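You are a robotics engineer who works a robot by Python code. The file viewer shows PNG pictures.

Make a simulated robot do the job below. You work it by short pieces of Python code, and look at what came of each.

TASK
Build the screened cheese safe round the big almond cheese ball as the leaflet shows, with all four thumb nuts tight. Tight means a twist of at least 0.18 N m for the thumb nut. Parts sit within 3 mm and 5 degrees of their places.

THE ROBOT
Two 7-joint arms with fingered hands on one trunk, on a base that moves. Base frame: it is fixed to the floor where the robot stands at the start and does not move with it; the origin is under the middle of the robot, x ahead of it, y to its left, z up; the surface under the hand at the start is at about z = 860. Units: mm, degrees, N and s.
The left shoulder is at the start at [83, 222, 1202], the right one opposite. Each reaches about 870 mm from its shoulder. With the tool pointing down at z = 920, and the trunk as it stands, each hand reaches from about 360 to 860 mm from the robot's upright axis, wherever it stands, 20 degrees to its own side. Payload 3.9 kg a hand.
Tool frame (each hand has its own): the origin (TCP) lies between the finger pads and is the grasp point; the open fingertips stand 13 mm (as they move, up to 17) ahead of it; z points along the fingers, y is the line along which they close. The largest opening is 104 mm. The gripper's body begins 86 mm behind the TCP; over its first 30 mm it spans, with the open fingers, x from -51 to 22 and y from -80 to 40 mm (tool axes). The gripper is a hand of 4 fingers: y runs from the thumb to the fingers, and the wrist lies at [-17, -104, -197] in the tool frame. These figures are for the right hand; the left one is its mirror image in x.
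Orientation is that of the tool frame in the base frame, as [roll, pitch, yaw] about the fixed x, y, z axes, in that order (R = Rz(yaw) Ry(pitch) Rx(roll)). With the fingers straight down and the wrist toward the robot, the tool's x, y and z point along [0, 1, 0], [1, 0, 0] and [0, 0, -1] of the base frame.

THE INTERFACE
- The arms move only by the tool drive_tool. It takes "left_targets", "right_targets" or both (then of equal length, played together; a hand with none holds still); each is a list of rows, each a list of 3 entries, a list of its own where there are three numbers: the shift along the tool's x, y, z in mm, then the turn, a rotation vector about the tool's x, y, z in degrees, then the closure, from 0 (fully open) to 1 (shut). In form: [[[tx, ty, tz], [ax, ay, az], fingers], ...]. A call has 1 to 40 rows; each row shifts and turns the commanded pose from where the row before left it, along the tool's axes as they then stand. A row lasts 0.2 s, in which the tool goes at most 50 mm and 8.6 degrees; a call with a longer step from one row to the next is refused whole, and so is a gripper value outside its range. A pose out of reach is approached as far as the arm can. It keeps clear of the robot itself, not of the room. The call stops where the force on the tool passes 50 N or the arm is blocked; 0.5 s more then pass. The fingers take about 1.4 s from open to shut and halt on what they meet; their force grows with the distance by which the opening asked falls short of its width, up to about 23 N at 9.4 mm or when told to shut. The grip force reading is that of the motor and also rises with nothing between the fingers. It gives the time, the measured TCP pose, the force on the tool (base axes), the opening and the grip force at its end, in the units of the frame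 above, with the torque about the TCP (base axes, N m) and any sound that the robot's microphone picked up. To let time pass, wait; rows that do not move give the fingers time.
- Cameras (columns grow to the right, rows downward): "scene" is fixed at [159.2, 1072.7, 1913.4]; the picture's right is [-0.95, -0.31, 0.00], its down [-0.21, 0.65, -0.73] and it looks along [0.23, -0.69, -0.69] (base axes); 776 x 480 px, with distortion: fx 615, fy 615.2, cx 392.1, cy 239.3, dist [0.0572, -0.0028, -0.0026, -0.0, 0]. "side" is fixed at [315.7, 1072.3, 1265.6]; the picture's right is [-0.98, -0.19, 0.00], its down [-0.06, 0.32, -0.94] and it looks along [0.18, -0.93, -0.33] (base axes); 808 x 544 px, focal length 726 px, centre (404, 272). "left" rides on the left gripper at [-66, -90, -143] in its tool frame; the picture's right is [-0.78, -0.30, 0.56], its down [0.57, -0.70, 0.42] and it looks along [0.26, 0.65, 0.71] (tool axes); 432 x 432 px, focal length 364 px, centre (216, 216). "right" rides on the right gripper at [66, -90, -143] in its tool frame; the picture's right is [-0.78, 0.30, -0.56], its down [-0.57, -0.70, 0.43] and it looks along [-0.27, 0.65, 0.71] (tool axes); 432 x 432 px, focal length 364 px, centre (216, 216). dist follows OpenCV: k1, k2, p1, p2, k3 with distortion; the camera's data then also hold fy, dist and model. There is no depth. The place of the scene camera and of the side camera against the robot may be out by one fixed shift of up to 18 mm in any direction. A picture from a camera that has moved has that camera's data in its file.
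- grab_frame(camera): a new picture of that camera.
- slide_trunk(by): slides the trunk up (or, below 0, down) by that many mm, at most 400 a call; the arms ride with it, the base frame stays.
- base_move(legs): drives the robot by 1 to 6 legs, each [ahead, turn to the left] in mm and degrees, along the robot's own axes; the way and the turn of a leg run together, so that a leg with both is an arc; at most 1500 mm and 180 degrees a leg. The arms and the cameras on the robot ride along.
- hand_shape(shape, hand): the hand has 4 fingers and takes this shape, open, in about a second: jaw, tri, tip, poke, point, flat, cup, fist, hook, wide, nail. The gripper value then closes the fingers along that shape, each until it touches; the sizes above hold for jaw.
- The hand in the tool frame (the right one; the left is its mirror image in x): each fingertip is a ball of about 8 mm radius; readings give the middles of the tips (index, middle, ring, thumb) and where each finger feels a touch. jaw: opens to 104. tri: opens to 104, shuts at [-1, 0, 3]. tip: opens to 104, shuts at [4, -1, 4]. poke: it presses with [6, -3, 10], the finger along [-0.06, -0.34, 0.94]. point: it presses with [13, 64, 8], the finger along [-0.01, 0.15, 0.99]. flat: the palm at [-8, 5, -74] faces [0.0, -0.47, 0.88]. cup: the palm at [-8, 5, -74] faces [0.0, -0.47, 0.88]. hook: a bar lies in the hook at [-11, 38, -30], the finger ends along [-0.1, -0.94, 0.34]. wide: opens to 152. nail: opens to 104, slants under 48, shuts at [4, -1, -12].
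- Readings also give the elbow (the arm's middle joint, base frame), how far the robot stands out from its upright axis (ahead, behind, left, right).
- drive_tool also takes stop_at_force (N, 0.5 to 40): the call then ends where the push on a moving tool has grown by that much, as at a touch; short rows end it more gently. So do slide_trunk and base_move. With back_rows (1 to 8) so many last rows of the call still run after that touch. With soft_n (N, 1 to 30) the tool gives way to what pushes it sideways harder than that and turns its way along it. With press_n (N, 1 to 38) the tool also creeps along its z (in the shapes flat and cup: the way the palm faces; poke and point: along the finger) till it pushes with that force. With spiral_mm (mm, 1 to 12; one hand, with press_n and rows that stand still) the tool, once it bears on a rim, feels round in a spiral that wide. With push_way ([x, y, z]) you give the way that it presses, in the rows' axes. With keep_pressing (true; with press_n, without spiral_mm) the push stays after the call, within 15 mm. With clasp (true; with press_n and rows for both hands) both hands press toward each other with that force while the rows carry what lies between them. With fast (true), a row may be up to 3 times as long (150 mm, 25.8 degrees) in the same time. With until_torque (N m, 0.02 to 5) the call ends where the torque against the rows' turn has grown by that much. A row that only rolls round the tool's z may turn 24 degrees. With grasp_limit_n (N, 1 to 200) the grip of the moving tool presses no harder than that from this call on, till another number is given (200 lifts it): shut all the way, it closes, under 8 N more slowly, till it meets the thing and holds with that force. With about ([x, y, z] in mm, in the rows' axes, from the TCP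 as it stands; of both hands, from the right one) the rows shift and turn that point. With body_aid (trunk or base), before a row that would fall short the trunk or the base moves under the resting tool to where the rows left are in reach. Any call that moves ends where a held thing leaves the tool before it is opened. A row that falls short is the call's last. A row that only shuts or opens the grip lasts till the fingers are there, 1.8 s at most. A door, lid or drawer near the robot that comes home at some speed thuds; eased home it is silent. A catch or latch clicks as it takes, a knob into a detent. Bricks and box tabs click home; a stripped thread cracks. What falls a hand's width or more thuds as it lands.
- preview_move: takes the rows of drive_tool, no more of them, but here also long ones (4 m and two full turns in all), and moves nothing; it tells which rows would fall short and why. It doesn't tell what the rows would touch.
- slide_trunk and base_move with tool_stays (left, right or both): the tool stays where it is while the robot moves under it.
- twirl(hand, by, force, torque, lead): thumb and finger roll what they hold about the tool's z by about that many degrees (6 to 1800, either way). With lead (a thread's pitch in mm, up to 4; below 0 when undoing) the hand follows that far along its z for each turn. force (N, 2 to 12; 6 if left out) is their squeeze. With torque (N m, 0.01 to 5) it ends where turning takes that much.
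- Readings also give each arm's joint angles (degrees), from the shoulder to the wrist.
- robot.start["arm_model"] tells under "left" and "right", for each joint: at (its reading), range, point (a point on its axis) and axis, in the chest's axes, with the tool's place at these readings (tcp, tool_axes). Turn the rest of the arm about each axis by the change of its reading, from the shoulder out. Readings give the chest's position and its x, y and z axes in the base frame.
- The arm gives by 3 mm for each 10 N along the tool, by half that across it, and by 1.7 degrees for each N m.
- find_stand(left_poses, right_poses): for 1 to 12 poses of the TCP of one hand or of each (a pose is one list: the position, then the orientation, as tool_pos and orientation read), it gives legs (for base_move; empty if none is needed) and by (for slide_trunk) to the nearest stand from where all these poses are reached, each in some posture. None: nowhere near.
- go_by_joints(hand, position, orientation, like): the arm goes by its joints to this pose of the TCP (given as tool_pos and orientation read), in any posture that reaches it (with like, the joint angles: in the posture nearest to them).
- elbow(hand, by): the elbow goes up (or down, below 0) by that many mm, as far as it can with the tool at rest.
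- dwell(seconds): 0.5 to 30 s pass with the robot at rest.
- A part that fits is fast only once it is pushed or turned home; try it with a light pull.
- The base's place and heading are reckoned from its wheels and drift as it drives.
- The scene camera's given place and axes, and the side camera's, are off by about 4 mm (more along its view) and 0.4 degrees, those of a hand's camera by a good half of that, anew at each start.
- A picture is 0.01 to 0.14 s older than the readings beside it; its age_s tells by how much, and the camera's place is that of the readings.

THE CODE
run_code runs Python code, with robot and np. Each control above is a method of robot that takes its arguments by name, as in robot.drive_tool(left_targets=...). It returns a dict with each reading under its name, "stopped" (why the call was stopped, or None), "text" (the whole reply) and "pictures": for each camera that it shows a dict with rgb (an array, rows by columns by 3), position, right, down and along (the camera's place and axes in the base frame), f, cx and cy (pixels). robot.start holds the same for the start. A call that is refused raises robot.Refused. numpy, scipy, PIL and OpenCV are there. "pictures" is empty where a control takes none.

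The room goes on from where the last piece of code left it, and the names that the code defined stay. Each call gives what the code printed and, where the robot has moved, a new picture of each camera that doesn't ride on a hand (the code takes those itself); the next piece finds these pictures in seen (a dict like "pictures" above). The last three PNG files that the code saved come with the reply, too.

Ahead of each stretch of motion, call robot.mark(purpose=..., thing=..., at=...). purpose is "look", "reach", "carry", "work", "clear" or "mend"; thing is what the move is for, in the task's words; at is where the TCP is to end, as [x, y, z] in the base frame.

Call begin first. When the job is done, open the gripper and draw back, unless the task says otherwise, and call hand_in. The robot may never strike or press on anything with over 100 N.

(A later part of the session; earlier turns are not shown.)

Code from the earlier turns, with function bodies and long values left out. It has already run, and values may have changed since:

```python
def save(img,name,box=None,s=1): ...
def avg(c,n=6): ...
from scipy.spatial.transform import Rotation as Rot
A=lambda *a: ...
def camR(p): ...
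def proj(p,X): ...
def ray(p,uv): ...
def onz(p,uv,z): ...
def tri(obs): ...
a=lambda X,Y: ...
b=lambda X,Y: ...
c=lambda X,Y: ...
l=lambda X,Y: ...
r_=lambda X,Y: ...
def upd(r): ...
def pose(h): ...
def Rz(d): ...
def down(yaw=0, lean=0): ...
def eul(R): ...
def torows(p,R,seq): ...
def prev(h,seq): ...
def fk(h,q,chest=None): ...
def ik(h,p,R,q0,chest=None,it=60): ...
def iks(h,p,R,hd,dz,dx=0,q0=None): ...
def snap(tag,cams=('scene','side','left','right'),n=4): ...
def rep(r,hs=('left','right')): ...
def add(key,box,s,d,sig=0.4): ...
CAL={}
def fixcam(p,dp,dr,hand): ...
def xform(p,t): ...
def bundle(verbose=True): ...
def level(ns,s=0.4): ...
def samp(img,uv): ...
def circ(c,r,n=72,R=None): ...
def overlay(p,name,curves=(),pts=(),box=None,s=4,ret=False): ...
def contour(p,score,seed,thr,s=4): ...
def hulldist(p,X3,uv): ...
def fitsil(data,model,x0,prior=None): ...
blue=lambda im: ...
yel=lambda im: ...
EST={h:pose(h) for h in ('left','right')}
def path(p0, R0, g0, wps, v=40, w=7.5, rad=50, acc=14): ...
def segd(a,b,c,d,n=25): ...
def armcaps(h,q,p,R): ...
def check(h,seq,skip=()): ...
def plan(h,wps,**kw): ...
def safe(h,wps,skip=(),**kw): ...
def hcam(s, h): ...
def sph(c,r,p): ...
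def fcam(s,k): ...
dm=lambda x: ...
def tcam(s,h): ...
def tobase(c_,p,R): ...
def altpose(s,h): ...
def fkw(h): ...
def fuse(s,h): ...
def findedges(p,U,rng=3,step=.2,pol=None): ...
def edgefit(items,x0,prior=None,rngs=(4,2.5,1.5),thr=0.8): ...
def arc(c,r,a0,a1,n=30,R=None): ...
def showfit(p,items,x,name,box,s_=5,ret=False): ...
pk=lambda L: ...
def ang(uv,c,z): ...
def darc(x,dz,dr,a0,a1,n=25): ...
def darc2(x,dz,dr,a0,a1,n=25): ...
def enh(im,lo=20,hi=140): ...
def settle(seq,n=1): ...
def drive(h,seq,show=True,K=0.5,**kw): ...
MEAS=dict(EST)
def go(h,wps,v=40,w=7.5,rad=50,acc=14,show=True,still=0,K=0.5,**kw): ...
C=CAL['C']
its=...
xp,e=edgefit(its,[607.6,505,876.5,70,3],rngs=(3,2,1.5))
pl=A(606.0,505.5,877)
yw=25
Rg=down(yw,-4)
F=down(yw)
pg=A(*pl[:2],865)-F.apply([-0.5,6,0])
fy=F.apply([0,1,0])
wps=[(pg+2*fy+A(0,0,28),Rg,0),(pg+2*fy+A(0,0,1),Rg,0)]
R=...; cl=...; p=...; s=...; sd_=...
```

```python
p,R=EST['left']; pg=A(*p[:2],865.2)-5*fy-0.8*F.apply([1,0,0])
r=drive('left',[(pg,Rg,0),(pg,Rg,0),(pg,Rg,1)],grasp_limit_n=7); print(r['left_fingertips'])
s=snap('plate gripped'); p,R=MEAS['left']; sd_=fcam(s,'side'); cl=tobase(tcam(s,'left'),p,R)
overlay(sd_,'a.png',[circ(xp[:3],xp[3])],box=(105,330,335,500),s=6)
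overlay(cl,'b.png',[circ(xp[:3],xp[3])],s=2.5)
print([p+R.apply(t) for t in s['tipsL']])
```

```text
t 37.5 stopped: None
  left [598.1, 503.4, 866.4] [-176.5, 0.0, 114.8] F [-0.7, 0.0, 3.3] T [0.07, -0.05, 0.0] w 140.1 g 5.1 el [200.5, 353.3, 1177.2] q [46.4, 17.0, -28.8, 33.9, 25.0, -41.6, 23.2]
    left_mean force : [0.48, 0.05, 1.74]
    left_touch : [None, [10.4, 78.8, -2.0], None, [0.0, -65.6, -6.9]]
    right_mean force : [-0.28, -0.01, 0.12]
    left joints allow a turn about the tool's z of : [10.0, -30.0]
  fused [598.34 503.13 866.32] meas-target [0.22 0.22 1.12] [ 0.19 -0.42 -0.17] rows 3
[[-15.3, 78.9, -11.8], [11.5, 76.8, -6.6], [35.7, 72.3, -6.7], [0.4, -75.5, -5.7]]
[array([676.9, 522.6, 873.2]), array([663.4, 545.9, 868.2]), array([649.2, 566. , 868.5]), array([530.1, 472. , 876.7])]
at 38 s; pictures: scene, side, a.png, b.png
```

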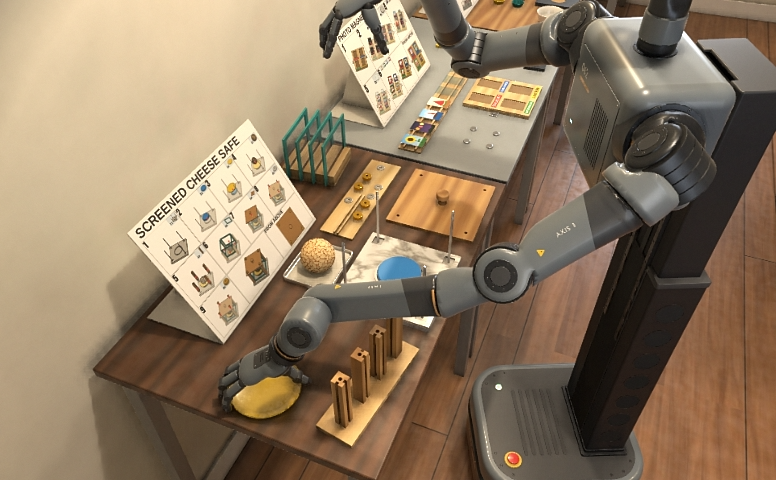

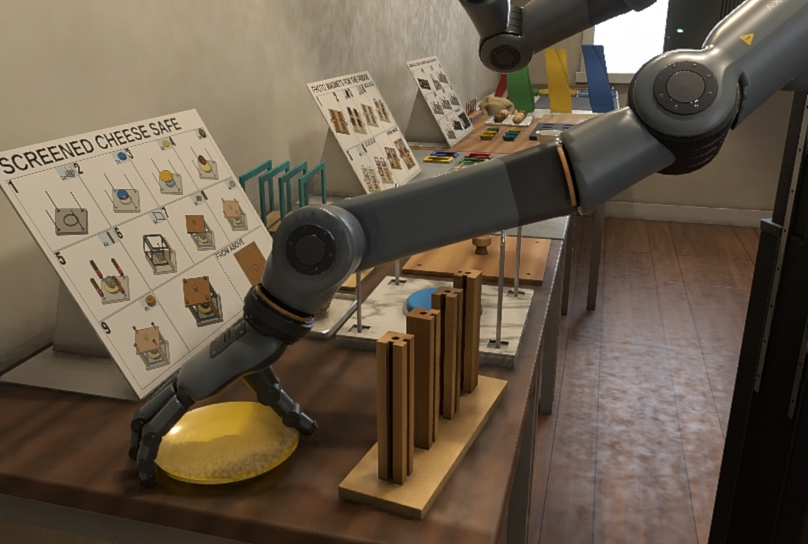

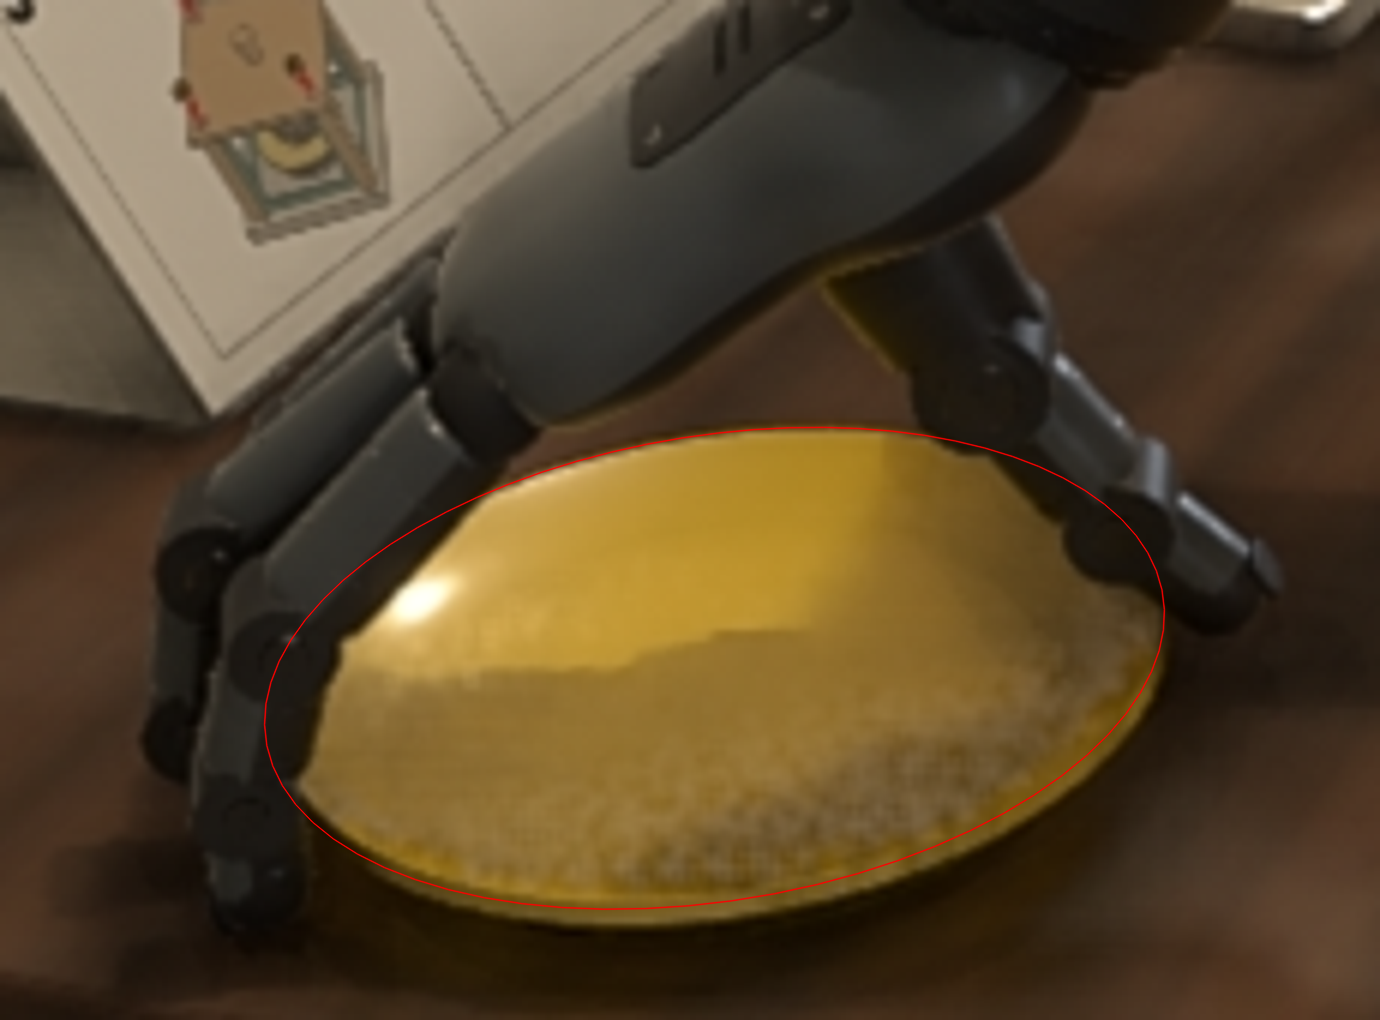

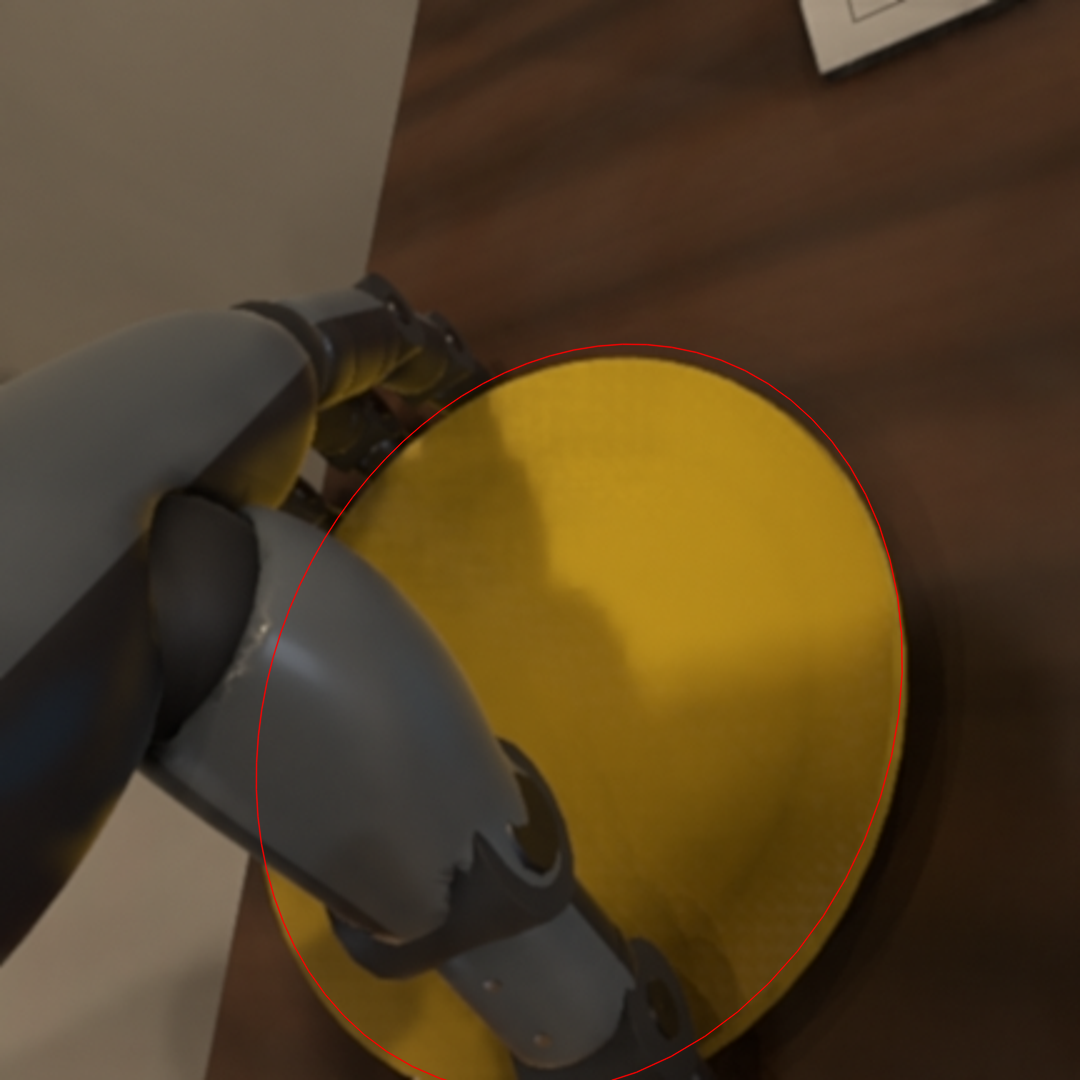

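```python
p,R=EST['left']; pg=A(*p[:2],p[2]+1.2)
r=drive('left',[(pg,R,1)]*5,grasp_limit_n=7); print(r['left_fingertips'])
s=snap('plate gripped'); p,R=MEAS['left']; sd_=fcam(s,'side'); cl=tobase(tcam(s,'left'),p,R)
overlay(sd_,'a.png',[circ(xp[:3],xp[3])],box=(105,370,335,500),s=6)
overlay(cl,'b.png',[circ(xp[:3],xp[3])],s=2.5)
print([p+R.apply(t) for t in s['tipsL']])
```

```text
t 38.7 stopped: None
  left [597.0, 503.9, 866.8] [-176.1, 0.1, 114.9] F [1.4, 0.2, 1.6] T [0.03, -0.03, 0.02] w 138.4 g 7.4 el [198.2, 354.3, 1174.9] q [46.0, 17.2, -28.6, 35.0, 24.8, -42.5, 23.4]
    left_mean force : [1.32, 0.39, 1.65]
    left_touch : [[-13.0, 72.2, -11.4], [11.1, 75.5, -5.6], None, [0.1, -64.9, -5.2]]
    right_mean force : [-0.01, 0.15, -0.18]
    left joints allow a turn about the tool's z of : [20.0, -30.0]
  fused [597.13 503.28 867.12] meas-target [-1.1   0.26  0.16] [-0.09  0.1  -0.05] rows 5
[[-16.2, 78.0, -10.8], [11.0, 75.9, -6.1], [35.4, 72.7, -7.8], [-0.5, -74.1, -5.5]]
[array([675.2, 521.6, 872.6]), array([661.6, 545.3, 868. ]), array([648.5, 566.1, 869.9]), array([530.6, 471.9, 877.6])]
at 39 s; pictures: scene, side, a.png, b.png
```

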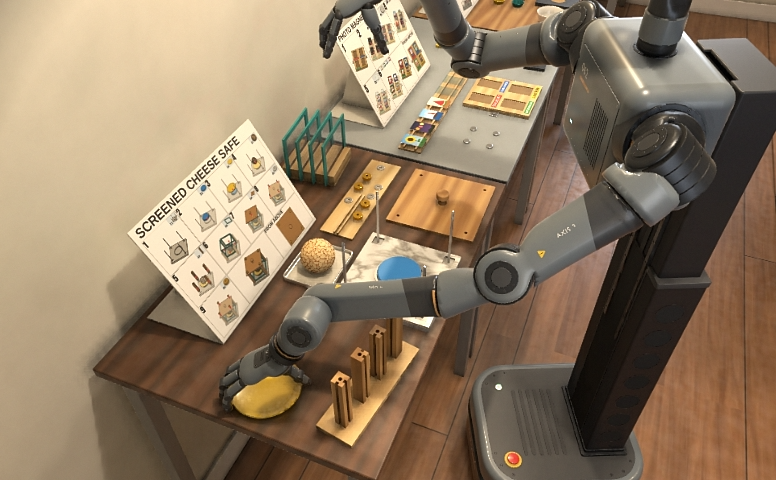

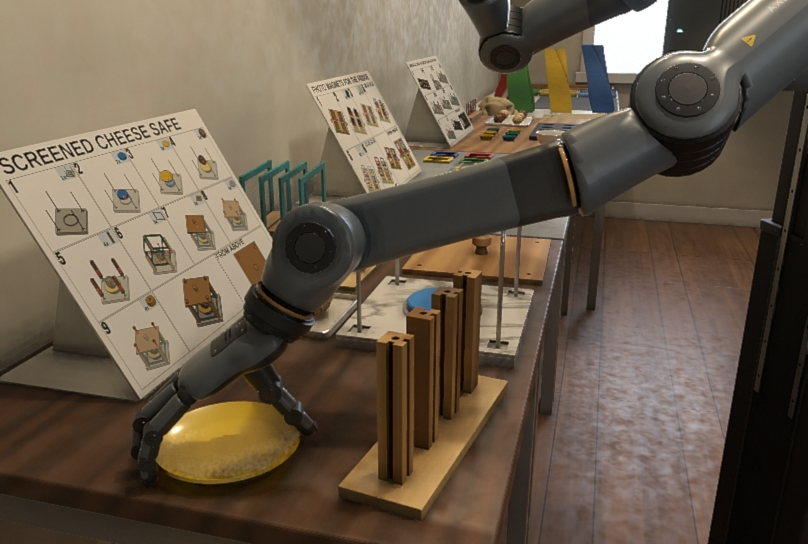

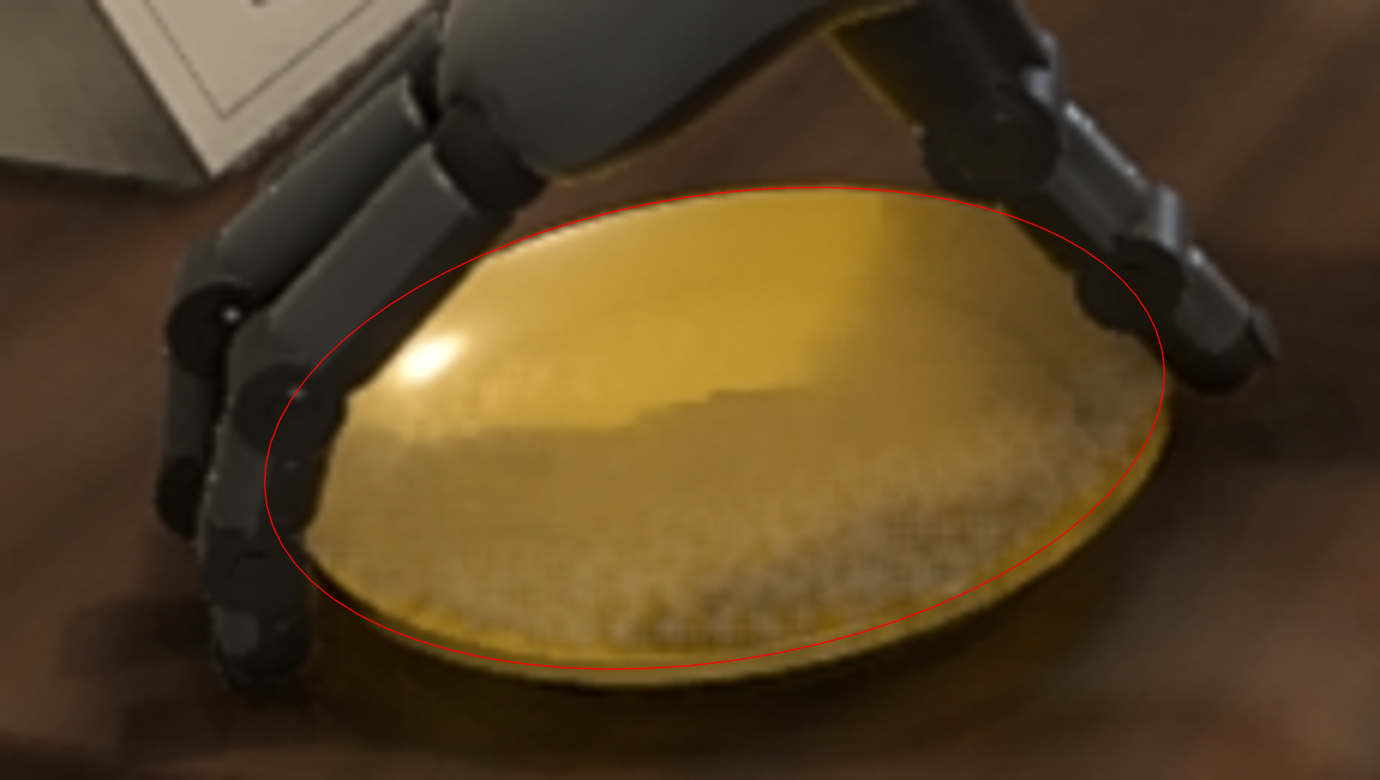

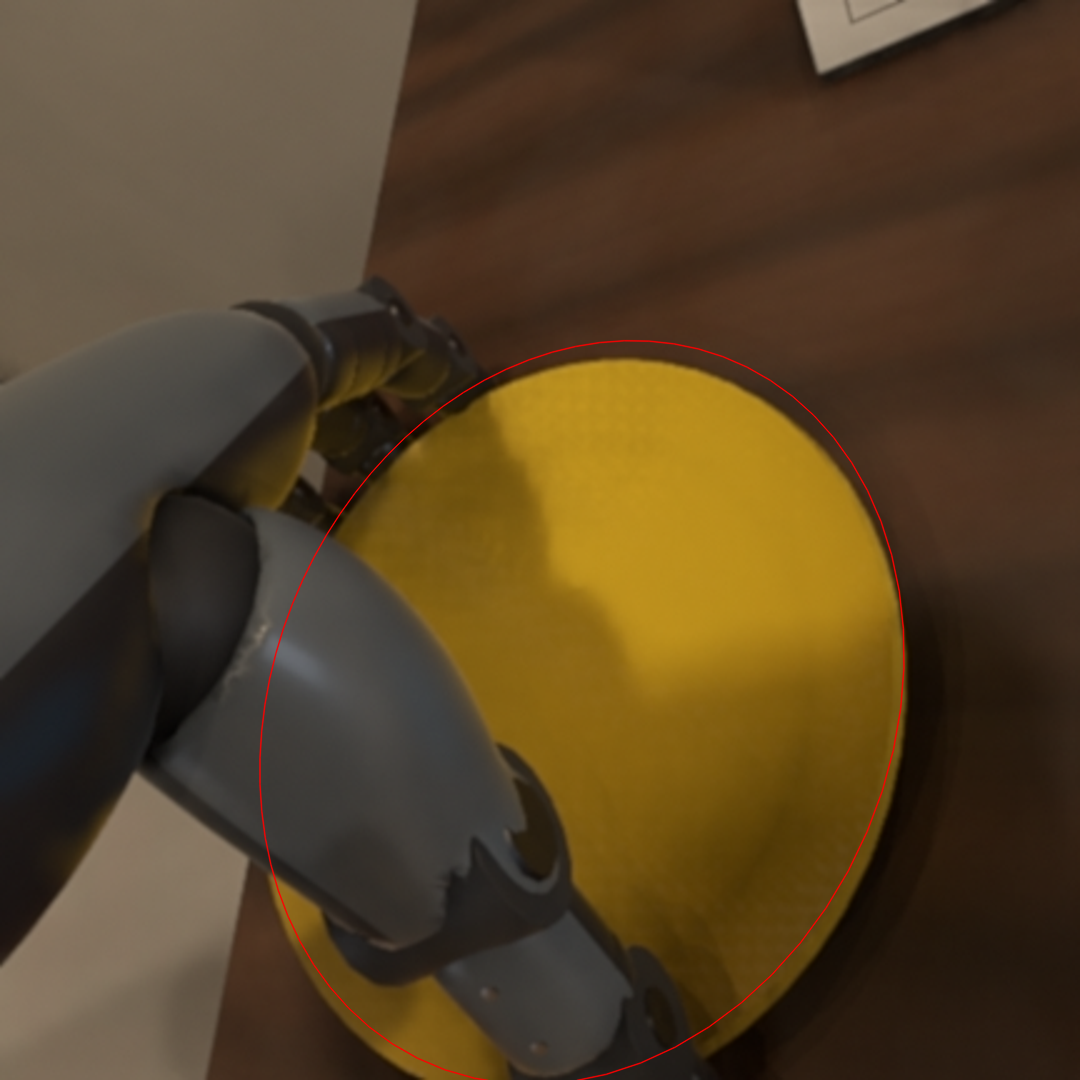

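```python
p,R=EST['left']
robot.mark(purpose='carry',thing='yellow plate',at=(p+A(0,0,7)).tolist())
r=drive('left',[(p+A(0,0,z),R,1) for z in (2,4.5,7,7,7)],grasp_limit_n=7); print(r['left_fingertips'])
s=snap('plate lifted',n=2); p,R=MEAS['left']; sd_=fcam(s,'side'); cl=tobase(tcam(s,'left'),p,R)
overlay(sd_,'a.png',[circ(xp[:3],xp[3])],box=(105,370,335,500),s=6)
```

```text
t 40.2 stopped: None
  left [596.9, 502.9, 873.9] [-175.7, 0.0, 114.9] F [-0.6, -0.1, 1.5] T [-0.08, 0.17, -0.03] w 122.0 g 7.0 el [196.4, 358.5, 1174.5] q [45.4, 17.9, -28.1, 37.3, 24.6, -44.4, 23.5]
    left_mean force : [0.32, 0.13, 0.78]
    left_touch : [[-12.0, 69.5, -10.2], [11.1, 69.0, -10.7], None, [-0.8, -66.4, 1.9]]
    right_mean force : [0.17, -0.3, -0.22]
    left joints allow a turn about the tool's z of : [20.0, -30.0]
  fused [596.95 502.89 873.84] meas-target [-0.72 -0.26 -0.2 ] [-0.19  0.38 -0.03] rows 5
[[-13.6, 76.3, -9.8], [11.2, 74.6, -5.1], [36.4, 71.5, -6.8], [-0.1, -71.3, -3.0]]
at 40 s; pictures: scene, side, a.png
```

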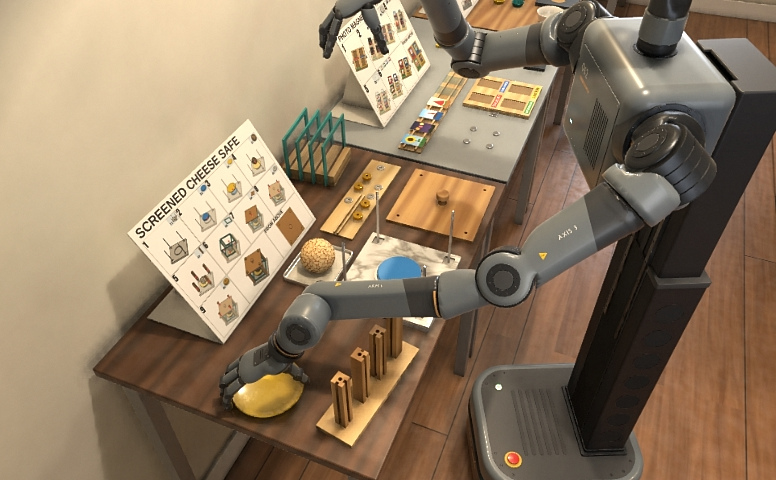

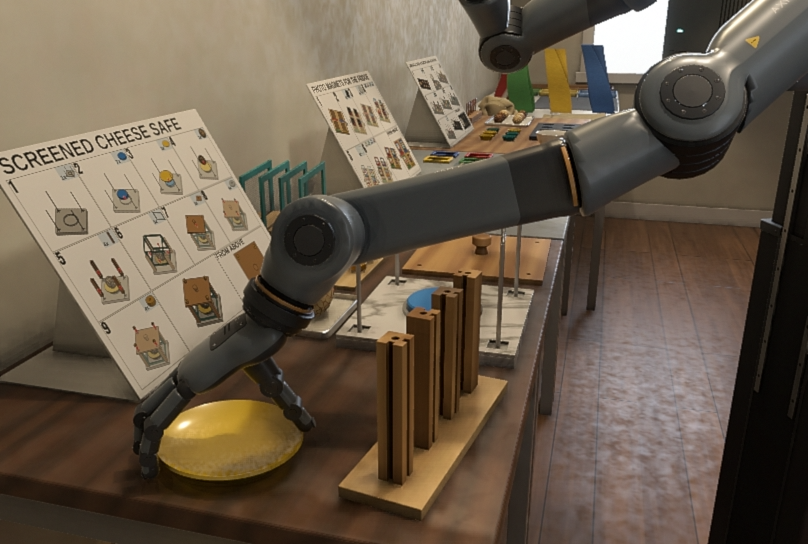

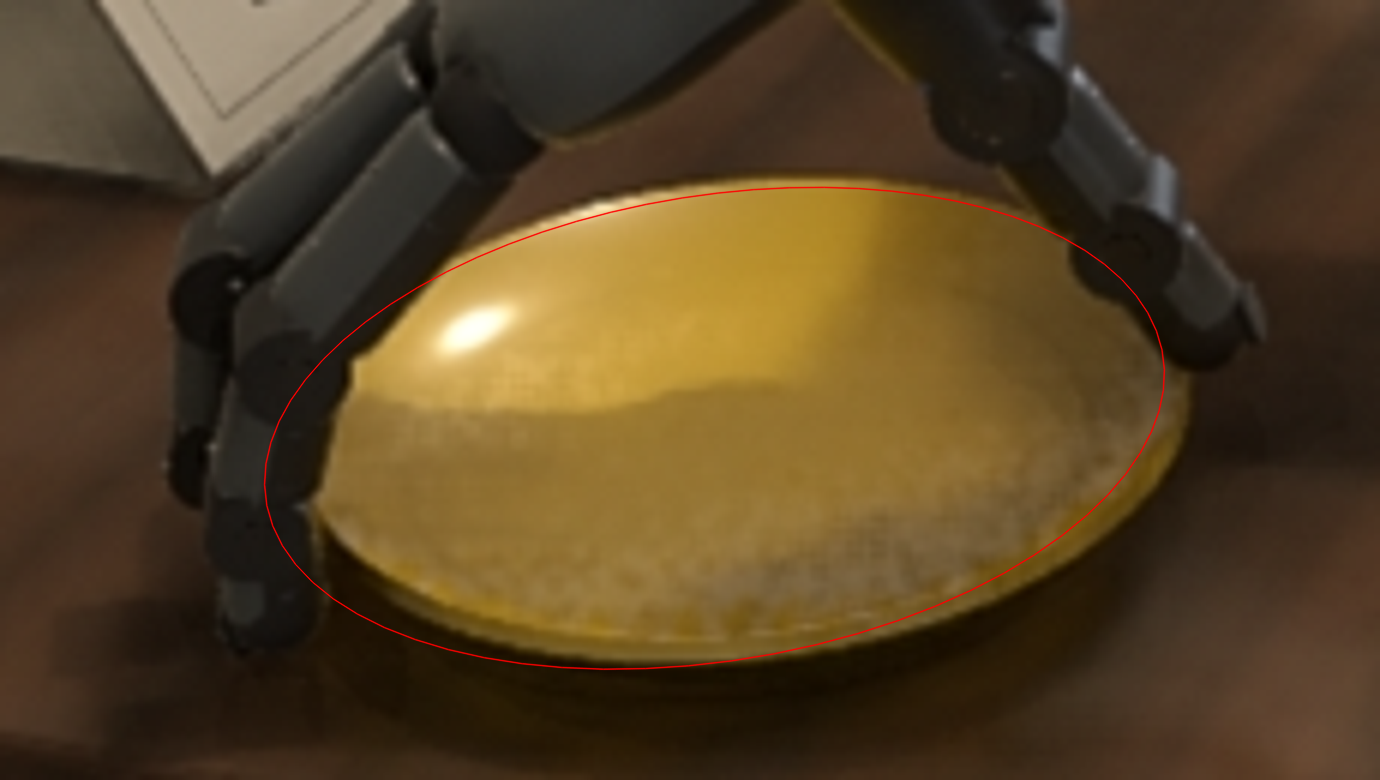

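```python
p,R=EST['left']
robot.mark(purpose='mend',thing='yellow plate',at=(p+A(0,0,-5)).tolist())
seq=[(p+A(0,0,-3),R,1),(p+A(0,0,-5.5),R,1),(p+A(0,0,-5.5),R,0.1),(p+A(0,0,-5),R,0),(p+A(0,0,2),R,0)]
r=drive('left',seq); print(r['left_fingertips'])
s=snap('plate down'); p,R=MEAS['left']; sd_=fcam(s,'side'); cl=tobase(tcam(s,'left'),p,R)
its=[(cl,lambda x:arc(x[:3],70,-50,35)),(cl,lambda x:arc(A(x[:3])-A(0,0,1.5),70.4,-130,-60))]
x1,e=edgefit(its,[602,504,877],lambda x:[(x[2]-877)*10],rngs=(8,4,2,1.5)); print('hand',x1,e)
its2=[(sd_,lambda x:arc(x[:3],69.6,-110,-55)),(sd_,lambda x:arc(A(x[:3])-A(0,0,2.8),70.4,80,180))]
x2,e=edgefit(its2,[602,504,877],lambda x:[(x[2]-877)*10],rngs=(4,2,1.5)); print('side',x2,e)
overlay(sd_,'a.png',[circ(x2,70.4)],box=(105,370,335,500),s=5); overlay(cl,'b.png',[circ(x1,70.4)],s=2)
```

```text
t 43.0 stopped: None
  left [597.5, 501.4, 874.6] [-176.0, 0.0, 114.8] F [0.2, 0.3, -0.2] T [0.01, 0.04, 0.0] w 152.0 g 0.1 el [193.3, 355.9, 1170.0] q [44.8, 18.0, -27.9, 38.7, 23.9, -44.8, 24.0]
    left joints allow a turn about the tool's z of : [20.0, -30.0]
  fused [597.59 501.5  875.18] meas-target [ 0.27 -1.52 -0.77] [ 0.06 -0.05 -0.05] rows 5
[[-15.3, 82.8, -15.8], [11.0, 83.7, -12.5], [36.9, 83.4, -17.5], [0.0, -84.0, -14.1]]
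hand [598.5 502.2 877. ] 0.46889206177158615
side [595.  497.3 877. ] 0.6984548323453966
at 43 s; pictures: scene, side, a.png, b.png
```

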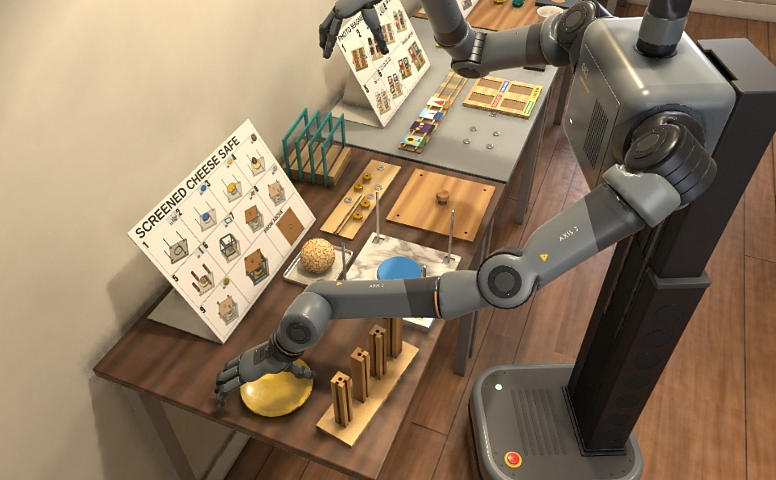

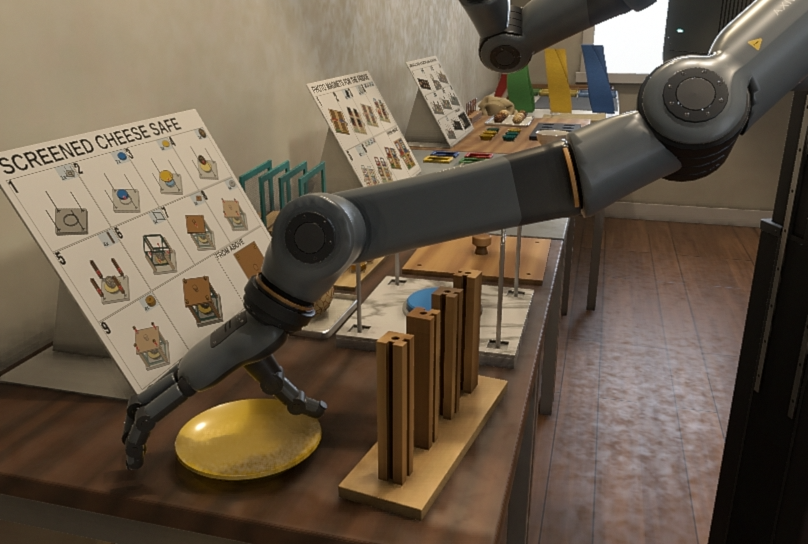

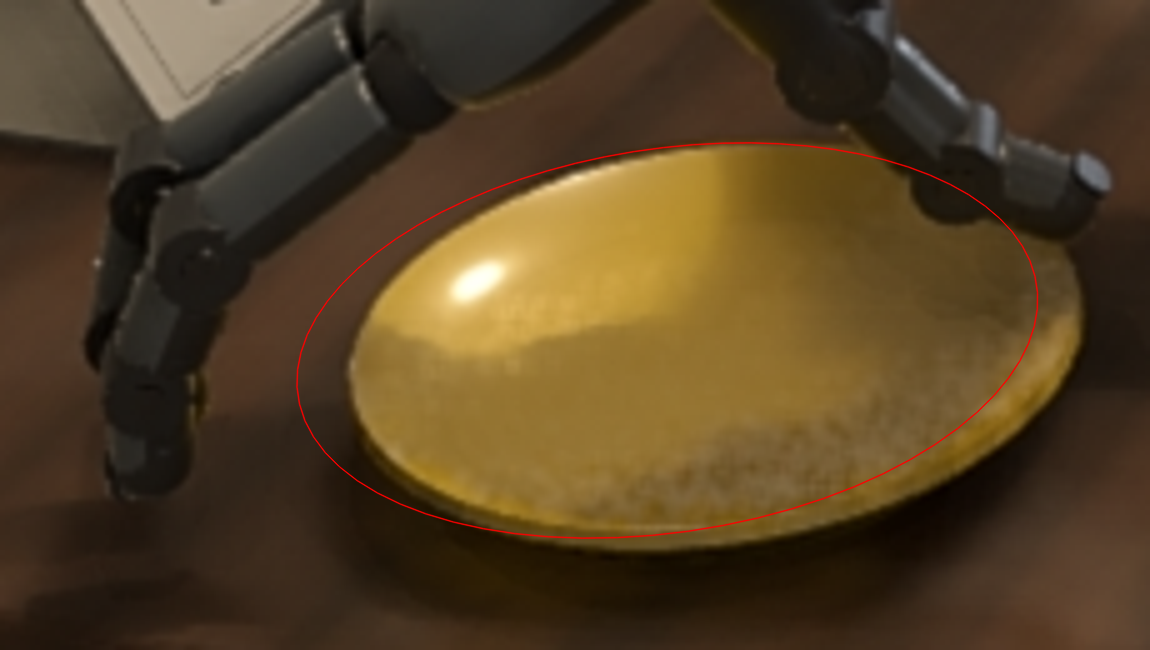

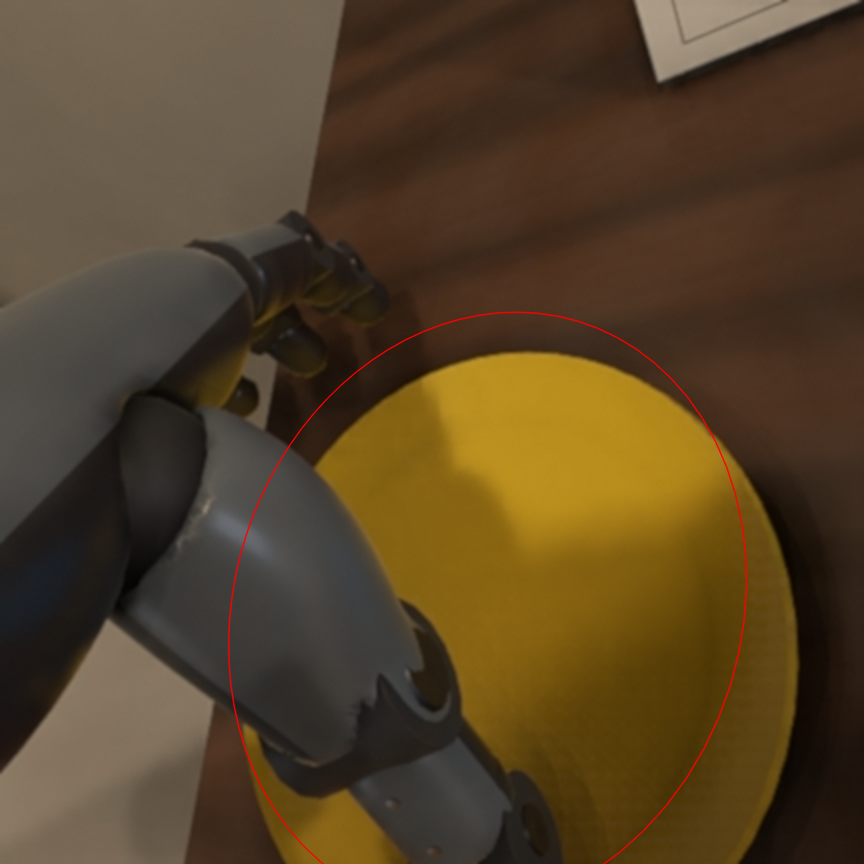

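```python
its=[(cl,lambda x:arc(x[:3],70,-45,35)),(cl,lambda x:arc(A(x[:3])-A(0,0,1.5),70.4,-125,-60))]
x1,e=edgefit(its,[583,497,877],lambda x:[(x[2]-877)*10],rngs=(10,6,3,1.5)); print('hand',x1,e)
its2=[(sd_,lambda x:arc(x[:3],69.6,-85,-20)),(sd_,lambda x:arc(A(x[:3])-A(0,0,2.8),70.4,80,190))]
x2,e=edgefit(its2,[585,499,877],lambda x:[(x[2]-877)*10],rngs=(5,3,1.5)); print('side',x2,e)
overlay(sd_,'a.png',[circ(x2,70.4)],box=(105,370,335,500),s=5); overlay(cl,'b.png',[circ(x1,70.4)],s=2)
def lev(yw,roll,lean): return down(yw,lean)*Rot.from_euler('y',-roll,degrees=True)   # roll>0: tool +x points down
Rg=lev(25,10,-2); F=down(25); print(Rg.apply([1,0,0]),Rg.apply([0,1,0]))
```

```text
hand [584.5 496.  877. ] 0.157752517659719
side [586.4 495.1 877. ] 0.11431657505346704
[-0.4  0.9 -0.2] [ 0.9  0.4 -0. ]
at 43 s; pictures: a.png, b.png
```

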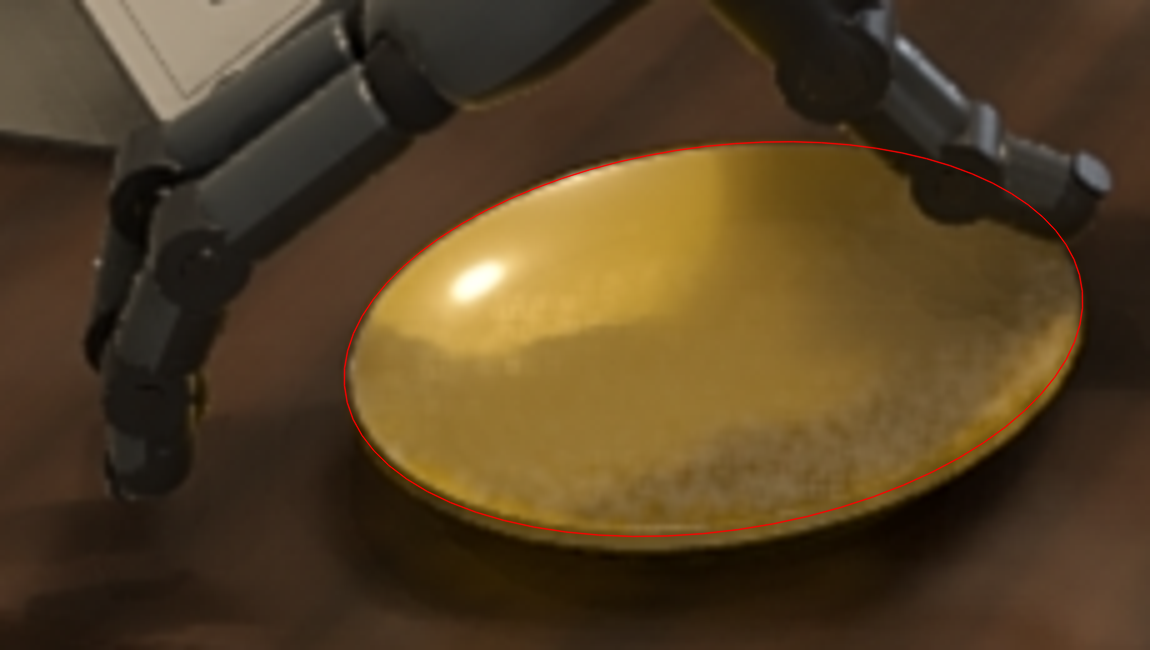

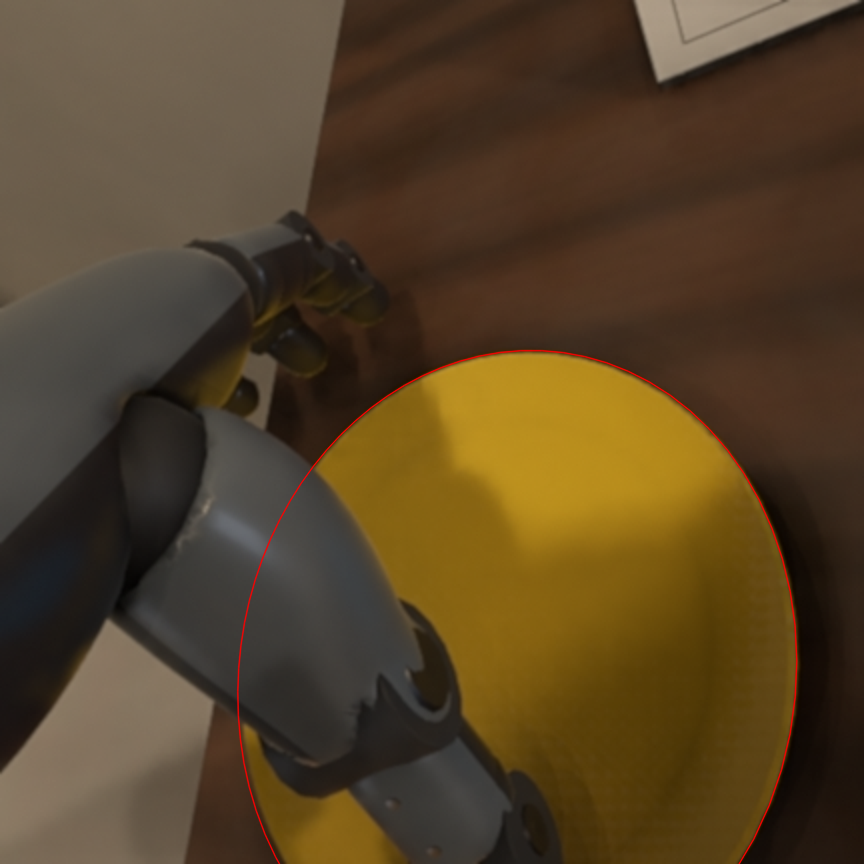

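```python
pl=A(584.5,496,877); yw=20; Rg=lev(yw,10,-2); F=down(yw); fy=F.apply([0,1,0]); pg=A(*pl[:2],868.6)-F.apply([33,5.0,0])
wps=[(pg+3*fy+A(0,0,9),Rg,0),(pg,Rg,0)]
if safe('left',wps,v=20,rad=5):
    robot.mark(purpose='mend',thing='yellow plate',at=pg.tolist())
    r=go('left',wps,v=20,rad=5,still=1,K=.8)
    s=snap('at plate 2'); p,R=MEAS['left']; cl=tobase(tcam(s,'left'),p,R)
    its=[(cl,lambda x:arc(x[:3],70,-45,15)),(cl,lambda x:arc(A(x[:3])-A(0,0,1.5),70.4,-125,-60))]
    x1,e=edgefit(its,pl,lambda x:[(x[2]-877)*10],rngs=(6,3,1.5)); print('hand',x1,e,'in level frame',F.inv().apply(x1-p))
    overlay(cl,'b.png',[circ(x1,70.4)]+[sph(p+R.apply(t),7,cl) for t in s['tipsL']],s=2.5)
    print([F.inv().apply(R.apply(t)) for t in s['tipsL']])
```

```text
check ({'upper': (190, 'rodNL'), 'fore': (18, 'post2'), 'hand': (34, 'post2'), 'cam': (78, 'post3')}, np.float64(0.0), array([ 37.,  19., -24.,  51.,  32., -44.,  18.])) every row is in reach
t 44.7 stopped: None
  left [591.3, 463.5, 866.5] [-178.0, 9.8, 110.6] F [0.5, -0.5, 1.1] T [0.02, 0.0, -0.02] w 152.0 g 0.0 el [162.2, 361.8, 1146.5] q [37.4, 19.1, -23.8, 49.7, 31.7, -43.6, 17.6]
    left joints allow a turn about the tool's z of : [20.0, -60.0]
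  fused [592.13 463.55 867.06] meas-target [ 1.04  0.27 -1.54] [0.26 0.07 0.23] rows 5
hand [584.9 495.7 877. ] 0.10749855521628675 in level frame [ 32.6   4.2 -10. ]
[array([-12.1,  83.4, -15.3]), array([13.3, 84. , -7.6]), array([39.7, 83.6, -8.1]), array([  2. , -83.5, -16.8])]
at 45 s; pictures: scene, side, b.png
```

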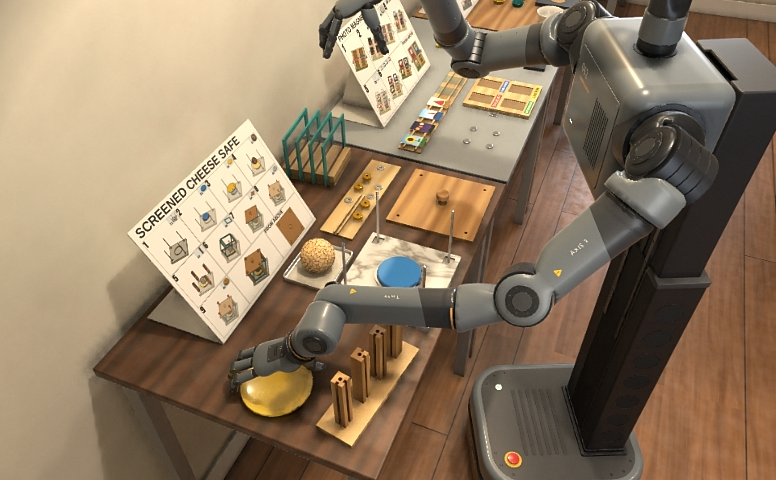

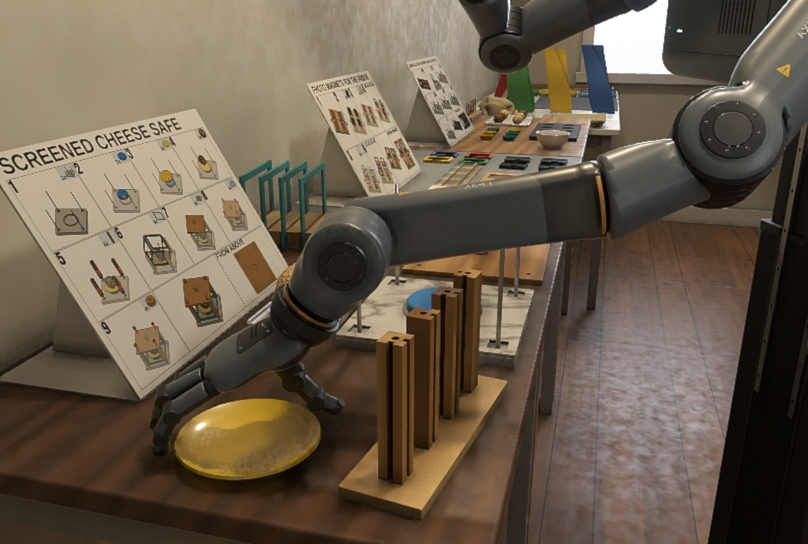

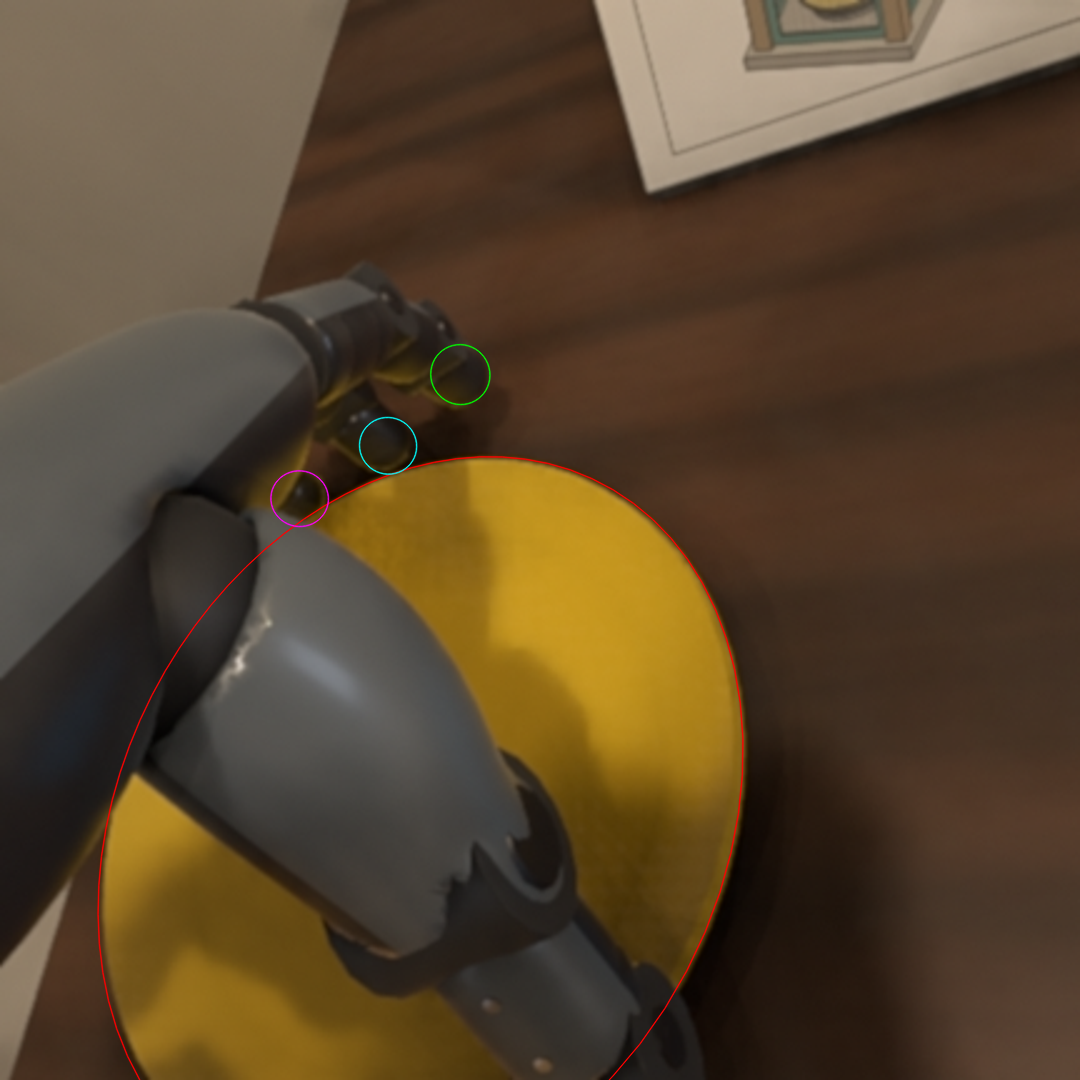

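```python
p,R=EST['left']; pg=p-1.5*fy-1.0*F.apply([1,0,0])+A(0,0,.2)
r=drive('left',[(pg,Rg,0),(pg,Rg,1),(pg,Rg,1),(pg,Rg,1),(pg,Rg,1)],grasp_limit_n=7); print(r['left_fingertips'])
s=snap('plate gripped 2',n=2); p,R=MEAS['left']; sd_=fcam(s,'side'); cl=tobase(tcam(s,'left'),p,R)
x1,e=edgefit([(cl,it[1]) for it in its],pl,lambda x:[(x[2]-877)*10],rngs=(8,4,1.5)); print('hand',x1,e,'in level frame',F.inv().apply(x1-p))
overlay(sd_,'a.png',[circ(x2,70.4)],box=(135,350,365,500),s=6); overlay(cl,'b.png',[circ(x1,70.4)],s=2)
print([F.inv().apply(R.apply(t)) for t in s['tipsL']])
```

```text
t 47.2 stopped: None
  left [590.2, 462.3, 869.0] [-178.0, 10.2, 110.0] F [0.9, -0.3, 2.9] T [-0.01, 0.0, -0.01] w 124.0 g 7.1 el [161.7, 362.9, 1146.9] q [37.0, 19.4, -23.5, 50.7, 32.6, -44.0, 16.9]
    left_mean force : [0.87, -0.71, 2.04]
    left_touch : [[-9.0, 53.8, -6.6], [12.6, 67.8, -7.6], None, [2.8, -61.7, -4.9]]
    right_mean force : [-0.12, -0.05, 0.06]
    left joints allow a turn about the tool's z of : [30.0, -60.0]
  fused [590.59 461.92 869.49] meas-target [-0.27 -0.12  1.92] [-0.17 -0.14 -0.31] rows 5
[[-13.8, 61.1, 2.0], [10.9, 71.4, -4.0], [36.7, 76.9, -11.4], [0.2, -68.0, -4.1]]
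hand [580.6 496.3 877. ] 0.12043160803928937 in level frame [35.7  2.4 -7.5]
[array([-14.3,  61. ,   1.6]), array([11. , 71.5,  0.4]), array([37.7, 77.2, -2.1]), array([  1.3, -67.8,  -6.3])]
at 47 s; pictures: scene, side, a.png, b.png
```

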